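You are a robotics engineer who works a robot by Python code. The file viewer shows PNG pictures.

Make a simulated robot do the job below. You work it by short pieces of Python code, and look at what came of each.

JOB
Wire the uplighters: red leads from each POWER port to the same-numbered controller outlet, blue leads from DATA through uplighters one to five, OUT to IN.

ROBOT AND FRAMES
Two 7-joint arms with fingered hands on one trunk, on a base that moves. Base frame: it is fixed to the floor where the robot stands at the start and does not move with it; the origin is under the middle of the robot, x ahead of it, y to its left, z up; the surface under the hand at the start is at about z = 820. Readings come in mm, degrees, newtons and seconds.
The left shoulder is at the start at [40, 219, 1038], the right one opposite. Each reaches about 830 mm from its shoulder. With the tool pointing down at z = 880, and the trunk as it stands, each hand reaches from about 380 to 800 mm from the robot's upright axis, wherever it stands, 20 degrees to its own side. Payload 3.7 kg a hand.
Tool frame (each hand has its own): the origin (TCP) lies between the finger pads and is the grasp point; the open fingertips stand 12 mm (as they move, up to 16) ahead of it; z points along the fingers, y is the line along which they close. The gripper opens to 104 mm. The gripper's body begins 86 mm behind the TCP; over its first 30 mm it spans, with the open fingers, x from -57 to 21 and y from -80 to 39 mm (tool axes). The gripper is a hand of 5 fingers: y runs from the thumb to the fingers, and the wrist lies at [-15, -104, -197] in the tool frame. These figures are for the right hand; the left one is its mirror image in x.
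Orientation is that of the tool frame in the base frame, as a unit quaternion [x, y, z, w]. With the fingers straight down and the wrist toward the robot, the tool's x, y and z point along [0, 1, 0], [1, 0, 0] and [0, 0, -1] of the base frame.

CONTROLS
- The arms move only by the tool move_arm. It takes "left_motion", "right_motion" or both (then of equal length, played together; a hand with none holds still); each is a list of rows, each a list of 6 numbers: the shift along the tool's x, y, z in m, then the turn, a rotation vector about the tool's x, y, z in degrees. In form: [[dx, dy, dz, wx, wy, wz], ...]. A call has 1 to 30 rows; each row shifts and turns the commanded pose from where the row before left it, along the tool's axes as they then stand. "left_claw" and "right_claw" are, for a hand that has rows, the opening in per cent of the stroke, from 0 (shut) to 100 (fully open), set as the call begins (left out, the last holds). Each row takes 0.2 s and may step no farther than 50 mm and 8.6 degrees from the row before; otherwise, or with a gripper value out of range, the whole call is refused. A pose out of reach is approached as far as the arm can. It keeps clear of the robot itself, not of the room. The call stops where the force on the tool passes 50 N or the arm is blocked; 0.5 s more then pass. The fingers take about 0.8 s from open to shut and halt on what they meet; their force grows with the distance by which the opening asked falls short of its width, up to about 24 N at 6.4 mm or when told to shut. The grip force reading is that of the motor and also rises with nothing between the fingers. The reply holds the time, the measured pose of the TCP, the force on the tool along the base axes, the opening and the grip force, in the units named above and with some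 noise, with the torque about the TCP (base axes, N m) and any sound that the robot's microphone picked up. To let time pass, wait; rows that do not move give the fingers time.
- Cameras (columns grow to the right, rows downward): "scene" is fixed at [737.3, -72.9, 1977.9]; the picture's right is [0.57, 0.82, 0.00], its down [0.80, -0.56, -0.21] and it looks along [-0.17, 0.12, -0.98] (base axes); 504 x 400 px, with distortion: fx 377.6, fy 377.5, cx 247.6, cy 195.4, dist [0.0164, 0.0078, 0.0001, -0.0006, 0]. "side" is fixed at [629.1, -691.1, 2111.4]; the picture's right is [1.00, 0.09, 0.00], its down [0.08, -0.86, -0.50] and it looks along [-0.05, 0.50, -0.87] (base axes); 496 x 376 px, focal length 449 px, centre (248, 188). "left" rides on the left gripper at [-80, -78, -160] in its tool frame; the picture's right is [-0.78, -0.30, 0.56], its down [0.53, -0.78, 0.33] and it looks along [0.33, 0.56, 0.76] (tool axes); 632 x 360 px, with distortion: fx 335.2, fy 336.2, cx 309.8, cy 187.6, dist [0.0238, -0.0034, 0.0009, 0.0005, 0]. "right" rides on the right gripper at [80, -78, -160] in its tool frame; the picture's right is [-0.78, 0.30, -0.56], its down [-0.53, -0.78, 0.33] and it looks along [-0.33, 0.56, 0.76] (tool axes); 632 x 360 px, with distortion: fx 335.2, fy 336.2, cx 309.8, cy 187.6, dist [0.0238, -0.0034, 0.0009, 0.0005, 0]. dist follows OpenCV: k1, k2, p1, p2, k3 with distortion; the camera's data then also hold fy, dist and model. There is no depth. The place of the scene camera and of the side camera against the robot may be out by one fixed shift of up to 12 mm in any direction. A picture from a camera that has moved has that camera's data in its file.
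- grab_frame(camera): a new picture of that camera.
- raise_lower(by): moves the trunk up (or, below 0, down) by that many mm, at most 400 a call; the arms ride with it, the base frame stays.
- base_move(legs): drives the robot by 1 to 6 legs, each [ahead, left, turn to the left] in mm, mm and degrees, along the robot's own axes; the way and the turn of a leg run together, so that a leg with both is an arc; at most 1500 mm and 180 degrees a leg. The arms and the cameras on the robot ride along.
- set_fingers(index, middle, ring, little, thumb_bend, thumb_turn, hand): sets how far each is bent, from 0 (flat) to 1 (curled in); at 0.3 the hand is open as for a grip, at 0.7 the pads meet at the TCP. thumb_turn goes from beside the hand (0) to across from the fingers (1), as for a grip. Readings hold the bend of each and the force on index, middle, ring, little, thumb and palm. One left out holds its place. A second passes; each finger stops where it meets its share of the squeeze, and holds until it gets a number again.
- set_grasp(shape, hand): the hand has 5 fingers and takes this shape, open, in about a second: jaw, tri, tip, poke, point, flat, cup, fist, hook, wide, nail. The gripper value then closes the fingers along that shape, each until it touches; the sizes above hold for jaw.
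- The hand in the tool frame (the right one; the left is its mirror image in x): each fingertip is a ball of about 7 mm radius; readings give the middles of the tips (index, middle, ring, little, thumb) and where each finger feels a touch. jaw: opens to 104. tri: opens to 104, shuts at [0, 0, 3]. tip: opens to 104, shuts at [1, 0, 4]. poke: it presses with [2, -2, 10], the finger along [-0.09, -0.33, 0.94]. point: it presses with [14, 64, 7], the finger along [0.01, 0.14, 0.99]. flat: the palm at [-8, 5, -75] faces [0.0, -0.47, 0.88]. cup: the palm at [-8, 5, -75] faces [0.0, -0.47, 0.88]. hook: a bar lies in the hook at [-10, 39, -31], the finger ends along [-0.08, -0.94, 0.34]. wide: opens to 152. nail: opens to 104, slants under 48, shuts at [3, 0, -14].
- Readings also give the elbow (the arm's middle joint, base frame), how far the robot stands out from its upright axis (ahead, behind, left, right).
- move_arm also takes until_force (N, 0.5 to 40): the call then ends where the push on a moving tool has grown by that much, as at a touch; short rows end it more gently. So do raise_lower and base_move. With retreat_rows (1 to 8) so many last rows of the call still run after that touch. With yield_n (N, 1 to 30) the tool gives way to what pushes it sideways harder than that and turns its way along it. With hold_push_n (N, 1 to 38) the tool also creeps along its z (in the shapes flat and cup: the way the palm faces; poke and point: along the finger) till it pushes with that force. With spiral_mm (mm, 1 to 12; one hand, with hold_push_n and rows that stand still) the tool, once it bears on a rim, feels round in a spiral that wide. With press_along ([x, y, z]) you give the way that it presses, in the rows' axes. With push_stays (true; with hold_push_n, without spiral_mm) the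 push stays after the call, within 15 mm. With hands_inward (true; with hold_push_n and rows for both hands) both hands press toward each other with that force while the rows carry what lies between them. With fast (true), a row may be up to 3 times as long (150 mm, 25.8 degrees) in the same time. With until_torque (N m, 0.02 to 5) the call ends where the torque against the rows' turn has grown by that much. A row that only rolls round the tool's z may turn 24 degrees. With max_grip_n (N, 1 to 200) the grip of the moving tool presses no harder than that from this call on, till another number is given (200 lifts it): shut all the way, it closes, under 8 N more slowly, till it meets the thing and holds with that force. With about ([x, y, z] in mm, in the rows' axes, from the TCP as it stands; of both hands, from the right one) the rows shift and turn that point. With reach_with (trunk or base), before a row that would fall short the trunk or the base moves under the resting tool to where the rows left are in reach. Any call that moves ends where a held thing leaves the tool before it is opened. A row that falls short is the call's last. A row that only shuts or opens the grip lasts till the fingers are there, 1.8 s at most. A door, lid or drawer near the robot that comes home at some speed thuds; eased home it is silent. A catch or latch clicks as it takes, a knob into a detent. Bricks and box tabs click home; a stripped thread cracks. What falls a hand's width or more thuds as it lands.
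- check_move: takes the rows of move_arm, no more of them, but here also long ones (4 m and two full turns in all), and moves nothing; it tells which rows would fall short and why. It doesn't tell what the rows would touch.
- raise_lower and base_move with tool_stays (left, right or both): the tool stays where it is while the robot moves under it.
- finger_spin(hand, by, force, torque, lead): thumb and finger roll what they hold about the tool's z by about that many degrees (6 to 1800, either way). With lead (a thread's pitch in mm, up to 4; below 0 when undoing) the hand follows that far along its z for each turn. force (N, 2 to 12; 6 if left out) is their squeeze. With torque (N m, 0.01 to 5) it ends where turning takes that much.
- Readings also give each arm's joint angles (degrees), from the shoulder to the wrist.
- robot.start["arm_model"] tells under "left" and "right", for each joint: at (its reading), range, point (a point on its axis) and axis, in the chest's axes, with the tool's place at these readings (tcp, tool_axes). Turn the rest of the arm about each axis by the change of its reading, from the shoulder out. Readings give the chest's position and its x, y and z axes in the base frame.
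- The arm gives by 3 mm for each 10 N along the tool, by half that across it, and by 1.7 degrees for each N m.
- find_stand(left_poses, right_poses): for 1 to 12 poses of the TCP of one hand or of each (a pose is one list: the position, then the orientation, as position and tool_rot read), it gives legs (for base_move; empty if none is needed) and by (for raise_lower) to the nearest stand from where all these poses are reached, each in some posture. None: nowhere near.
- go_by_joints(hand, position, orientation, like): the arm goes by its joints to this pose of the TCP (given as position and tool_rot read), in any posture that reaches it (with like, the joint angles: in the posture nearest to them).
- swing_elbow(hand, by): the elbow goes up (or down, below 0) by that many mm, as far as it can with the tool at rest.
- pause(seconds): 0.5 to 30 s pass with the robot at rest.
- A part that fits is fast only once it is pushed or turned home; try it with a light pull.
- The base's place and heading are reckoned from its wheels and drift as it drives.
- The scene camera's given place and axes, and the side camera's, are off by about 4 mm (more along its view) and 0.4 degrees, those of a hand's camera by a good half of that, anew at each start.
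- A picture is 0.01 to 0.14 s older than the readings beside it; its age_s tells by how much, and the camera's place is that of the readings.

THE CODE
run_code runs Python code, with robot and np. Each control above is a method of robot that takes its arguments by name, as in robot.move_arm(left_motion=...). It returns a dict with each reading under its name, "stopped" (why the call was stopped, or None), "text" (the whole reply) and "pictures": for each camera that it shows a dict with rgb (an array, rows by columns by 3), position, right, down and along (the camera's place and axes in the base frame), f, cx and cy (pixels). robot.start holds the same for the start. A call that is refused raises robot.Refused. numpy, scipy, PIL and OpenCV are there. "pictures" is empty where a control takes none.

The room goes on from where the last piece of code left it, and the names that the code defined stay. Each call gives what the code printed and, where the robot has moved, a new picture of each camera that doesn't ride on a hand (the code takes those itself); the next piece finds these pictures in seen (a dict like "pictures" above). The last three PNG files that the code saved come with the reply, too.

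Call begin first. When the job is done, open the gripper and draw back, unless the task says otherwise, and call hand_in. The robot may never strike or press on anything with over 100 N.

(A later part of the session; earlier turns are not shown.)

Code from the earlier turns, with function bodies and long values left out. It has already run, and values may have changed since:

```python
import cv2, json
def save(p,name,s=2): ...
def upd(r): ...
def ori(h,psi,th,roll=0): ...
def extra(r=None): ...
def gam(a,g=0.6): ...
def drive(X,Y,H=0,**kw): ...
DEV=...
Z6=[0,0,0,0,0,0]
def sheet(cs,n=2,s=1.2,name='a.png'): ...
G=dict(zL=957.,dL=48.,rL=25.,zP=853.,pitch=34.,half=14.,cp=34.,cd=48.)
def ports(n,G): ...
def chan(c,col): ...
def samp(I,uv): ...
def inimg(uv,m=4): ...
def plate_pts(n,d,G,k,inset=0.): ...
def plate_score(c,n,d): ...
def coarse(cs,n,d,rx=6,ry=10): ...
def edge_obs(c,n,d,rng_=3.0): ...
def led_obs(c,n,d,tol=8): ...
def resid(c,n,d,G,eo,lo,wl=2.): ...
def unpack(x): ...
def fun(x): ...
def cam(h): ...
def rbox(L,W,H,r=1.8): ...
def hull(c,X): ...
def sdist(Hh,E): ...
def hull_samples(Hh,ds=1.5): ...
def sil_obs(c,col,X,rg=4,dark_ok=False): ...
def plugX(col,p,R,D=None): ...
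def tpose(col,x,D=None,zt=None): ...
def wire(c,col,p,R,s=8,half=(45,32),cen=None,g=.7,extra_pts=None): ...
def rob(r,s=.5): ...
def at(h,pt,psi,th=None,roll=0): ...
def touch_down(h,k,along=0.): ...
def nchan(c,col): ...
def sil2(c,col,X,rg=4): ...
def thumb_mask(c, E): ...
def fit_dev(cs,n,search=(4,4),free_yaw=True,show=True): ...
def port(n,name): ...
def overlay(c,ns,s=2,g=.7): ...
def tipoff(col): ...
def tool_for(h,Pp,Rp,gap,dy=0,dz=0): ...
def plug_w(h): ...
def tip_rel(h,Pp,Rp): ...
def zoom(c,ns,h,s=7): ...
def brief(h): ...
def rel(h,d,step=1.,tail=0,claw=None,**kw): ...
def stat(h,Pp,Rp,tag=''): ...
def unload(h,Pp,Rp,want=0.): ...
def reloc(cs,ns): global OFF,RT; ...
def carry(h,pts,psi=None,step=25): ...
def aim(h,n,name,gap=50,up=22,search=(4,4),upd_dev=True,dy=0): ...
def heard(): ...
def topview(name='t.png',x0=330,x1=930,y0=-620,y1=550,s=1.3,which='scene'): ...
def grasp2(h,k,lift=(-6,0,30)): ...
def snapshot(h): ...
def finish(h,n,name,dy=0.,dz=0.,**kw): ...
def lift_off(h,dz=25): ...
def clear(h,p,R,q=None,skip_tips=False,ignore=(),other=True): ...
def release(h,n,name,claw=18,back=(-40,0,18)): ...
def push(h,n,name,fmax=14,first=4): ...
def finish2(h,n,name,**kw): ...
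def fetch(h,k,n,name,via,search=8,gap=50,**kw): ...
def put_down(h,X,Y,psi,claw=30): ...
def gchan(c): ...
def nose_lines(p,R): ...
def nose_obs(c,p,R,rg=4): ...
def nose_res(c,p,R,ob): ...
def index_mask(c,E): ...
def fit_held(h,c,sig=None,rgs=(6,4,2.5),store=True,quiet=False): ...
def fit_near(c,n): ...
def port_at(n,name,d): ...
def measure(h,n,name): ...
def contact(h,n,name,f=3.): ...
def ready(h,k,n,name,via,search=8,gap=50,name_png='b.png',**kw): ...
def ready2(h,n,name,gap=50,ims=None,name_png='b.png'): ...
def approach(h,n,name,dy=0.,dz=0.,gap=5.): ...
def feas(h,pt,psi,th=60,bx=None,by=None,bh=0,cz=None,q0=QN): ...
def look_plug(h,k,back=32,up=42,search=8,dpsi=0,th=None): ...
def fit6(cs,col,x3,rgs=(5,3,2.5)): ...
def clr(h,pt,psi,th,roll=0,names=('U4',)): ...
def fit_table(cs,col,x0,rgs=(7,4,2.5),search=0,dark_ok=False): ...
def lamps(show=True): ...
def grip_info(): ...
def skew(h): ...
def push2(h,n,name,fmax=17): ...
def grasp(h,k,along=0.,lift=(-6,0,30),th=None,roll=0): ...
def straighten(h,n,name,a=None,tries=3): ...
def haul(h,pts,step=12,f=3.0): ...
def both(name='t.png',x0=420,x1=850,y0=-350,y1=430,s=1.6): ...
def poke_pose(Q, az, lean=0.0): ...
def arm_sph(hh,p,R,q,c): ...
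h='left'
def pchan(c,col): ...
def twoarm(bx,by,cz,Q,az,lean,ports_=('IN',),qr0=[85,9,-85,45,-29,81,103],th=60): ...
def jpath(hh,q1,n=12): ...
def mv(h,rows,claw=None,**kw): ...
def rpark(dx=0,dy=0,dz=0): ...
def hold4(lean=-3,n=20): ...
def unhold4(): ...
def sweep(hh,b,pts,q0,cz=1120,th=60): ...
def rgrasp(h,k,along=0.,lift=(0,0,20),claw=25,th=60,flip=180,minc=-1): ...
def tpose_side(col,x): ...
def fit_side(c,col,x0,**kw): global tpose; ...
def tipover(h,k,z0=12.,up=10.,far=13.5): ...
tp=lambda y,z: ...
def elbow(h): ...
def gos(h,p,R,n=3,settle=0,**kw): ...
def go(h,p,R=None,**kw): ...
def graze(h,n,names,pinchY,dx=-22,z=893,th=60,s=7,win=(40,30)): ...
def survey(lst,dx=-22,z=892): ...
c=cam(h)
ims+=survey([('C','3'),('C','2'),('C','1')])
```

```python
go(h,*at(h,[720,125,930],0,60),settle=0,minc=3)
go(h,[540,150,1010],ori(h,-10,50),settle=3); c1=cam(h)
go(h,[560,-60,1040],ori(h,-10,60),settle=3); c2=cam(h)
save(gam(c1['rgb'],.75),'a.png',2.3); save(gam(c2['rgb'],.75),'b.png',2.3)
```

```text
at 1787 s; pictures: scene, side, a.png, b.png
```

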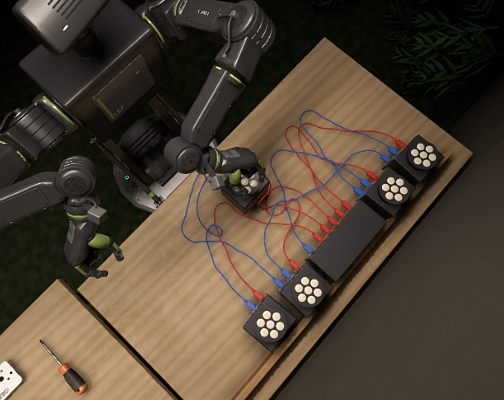

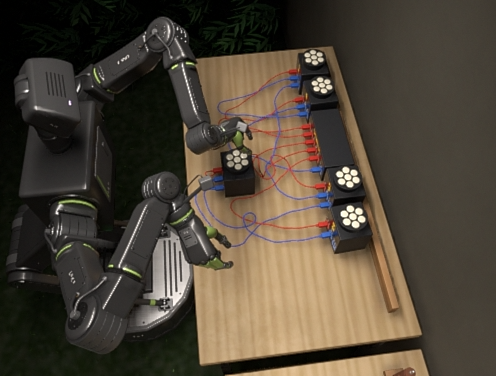

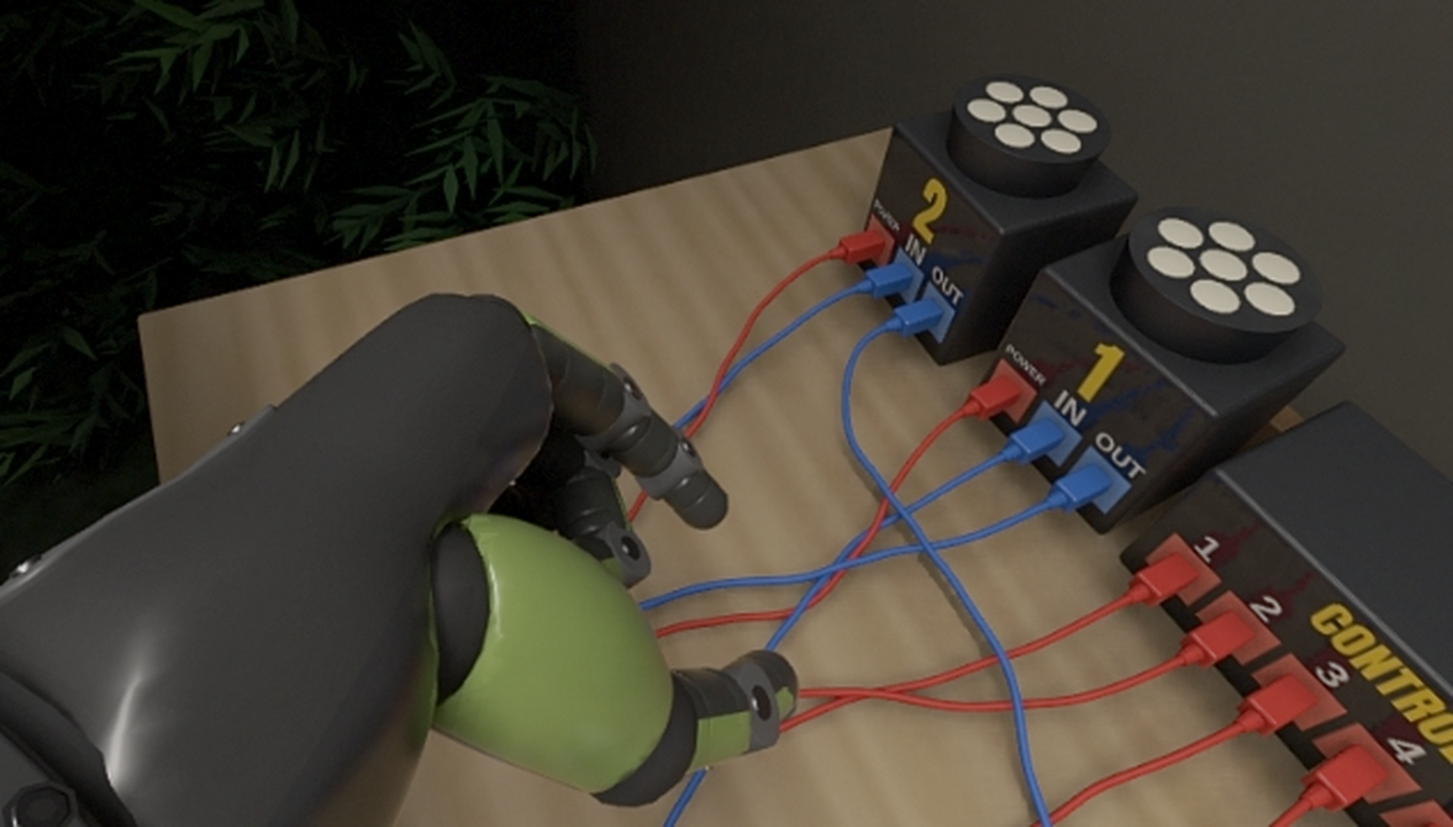

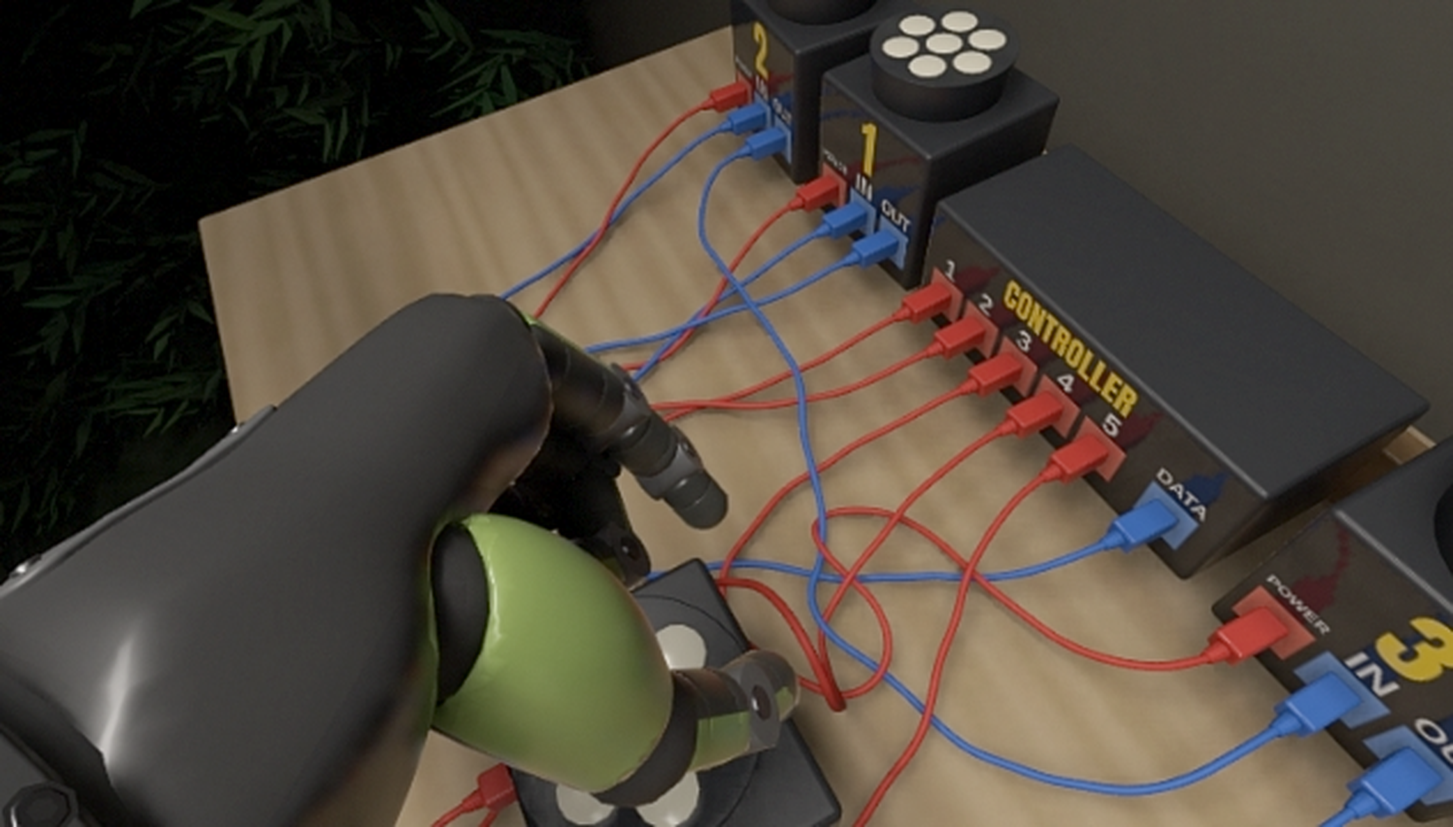

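```python
go(h,[450,110,1100],ori(h,-15,55),settle=0)
drive(-170,-90,0)
upd(robot.move_arm(left_motion=[Z6]*5,right_motion=[Z6]*5,left_claw=100,right_claw=100))
r=upd(robot.pause(seconds=5)); print(extra(r)); brief('left'); brief('right')
print(lamps(False))
s0=robot.start['pictures']
sheet([cv2.resize(s0['scene']['rgb'],(504,400)),cam('scene')['rgb'],cv2.resize(s0['side']['rgb'],(504,400)),cv2.resize(cam('side')['rgb'],(504,400))],2,1.4,'a.png')
topview('t.png',330,930,-450,480,1.6)
```

```text
drive [-176.   -92.3   -0.5] None []
[]
l t 1802.9 p [ 219.1  120.6 1099.3] F [-0.7  0.  -0.2] w 96.7 ff [0.1, 0.0, 0.0, 0.1, 0.0, 0.0] q [ 145   44 -111  137  -92  103  -12]
r t 1802.9 p [ 235.3 -411.6 1125.2] F [ 0.5  0.1 -0.3] w 98.7 ff [0.0, 0.0, 0.0, 0.0, 0.0, 0.0] q [ 144   58 -113  130  -99  113  -22]
{('scene', 'U3'): array([ 794.8, -154.4,    0.1]), ('scene', 'U5'): array([ 778.2, -287.4,    3.1]), ('scene', 'U4'): array([473.3, -50.1,   0.2]), ('side', 'U1'): array([795.1, 215.1,   2.1]), ('side', 'U3'): array([ 795.1, -154.3,   -0.2]), ('side', 'U5'): array([ 778. , -288.8,    3.3]), ('side', 'U4'): array([471.8, -49.3,   0.1])}
at 1805 s; pictures: scene, side, a.png, t.png
```

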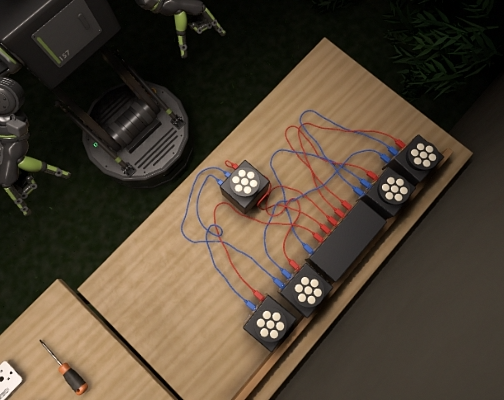

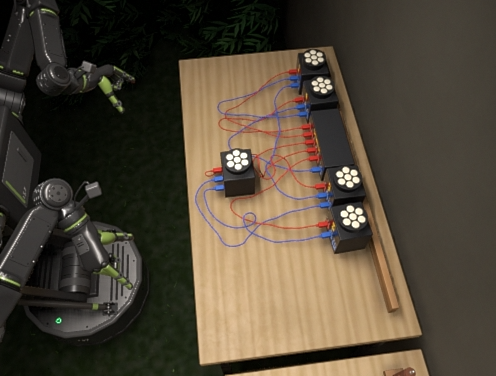

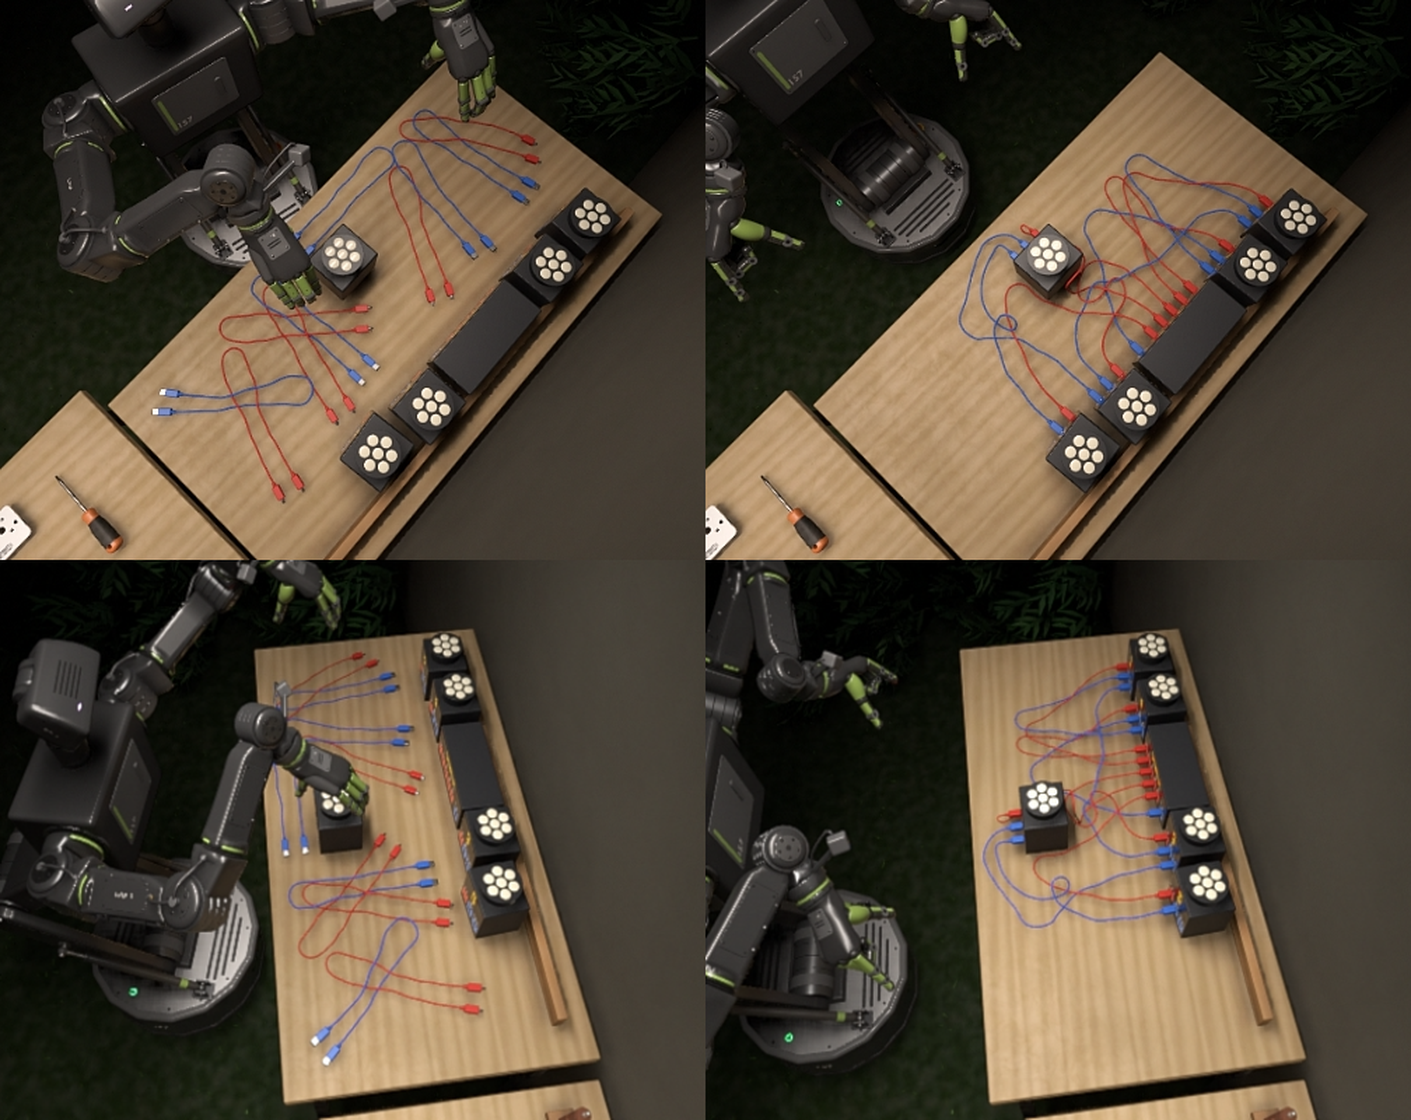

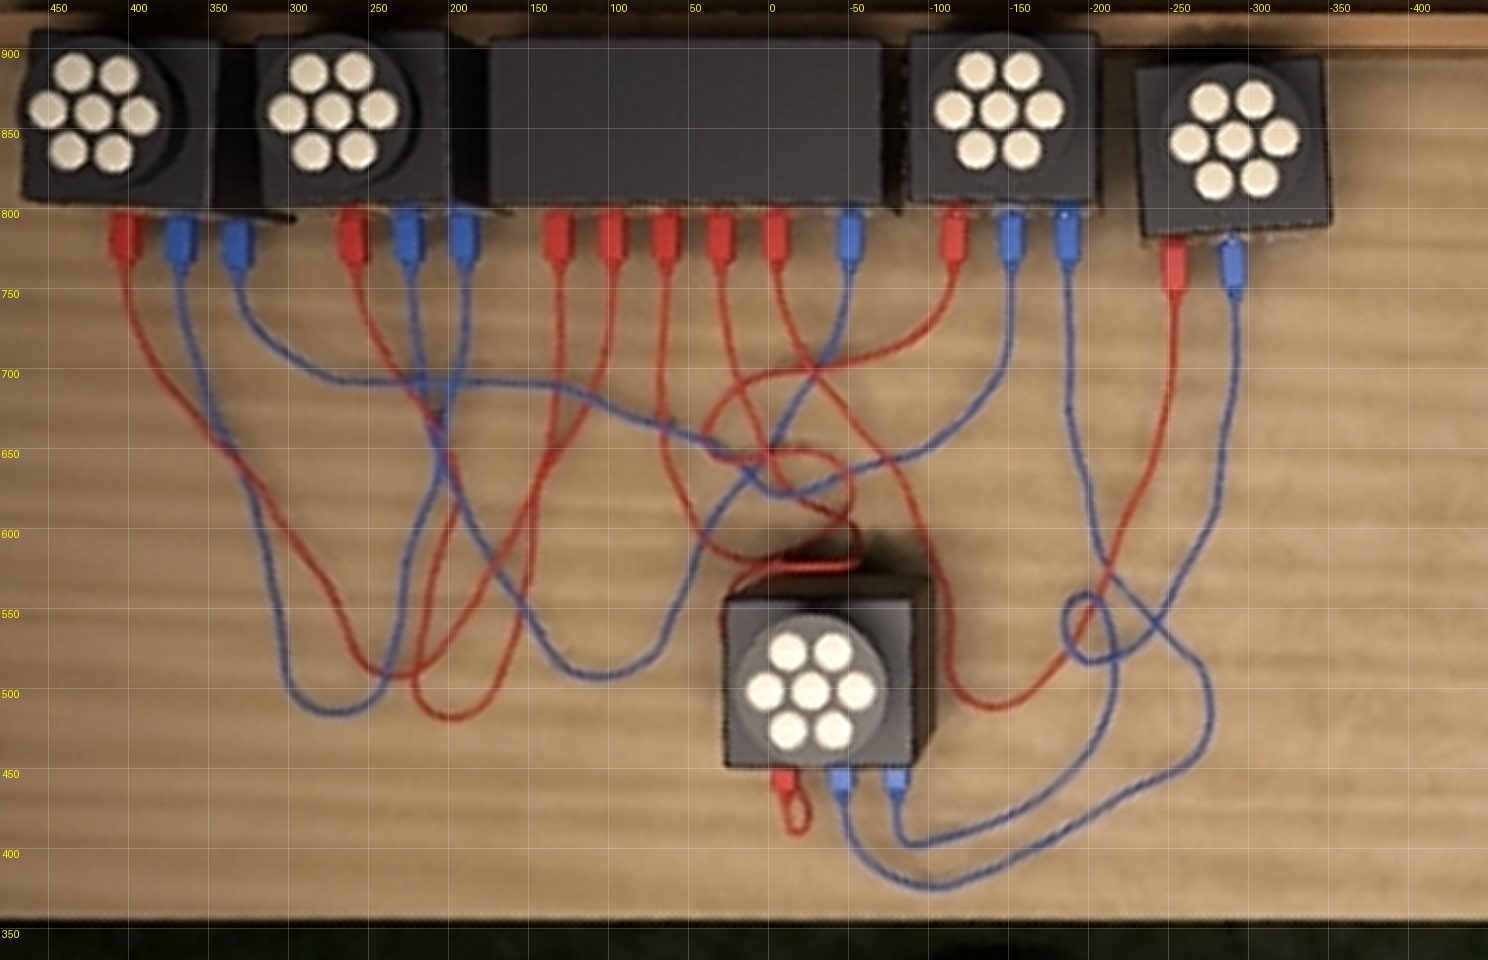

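Request:
hand_in()

```text
Handed in.
```

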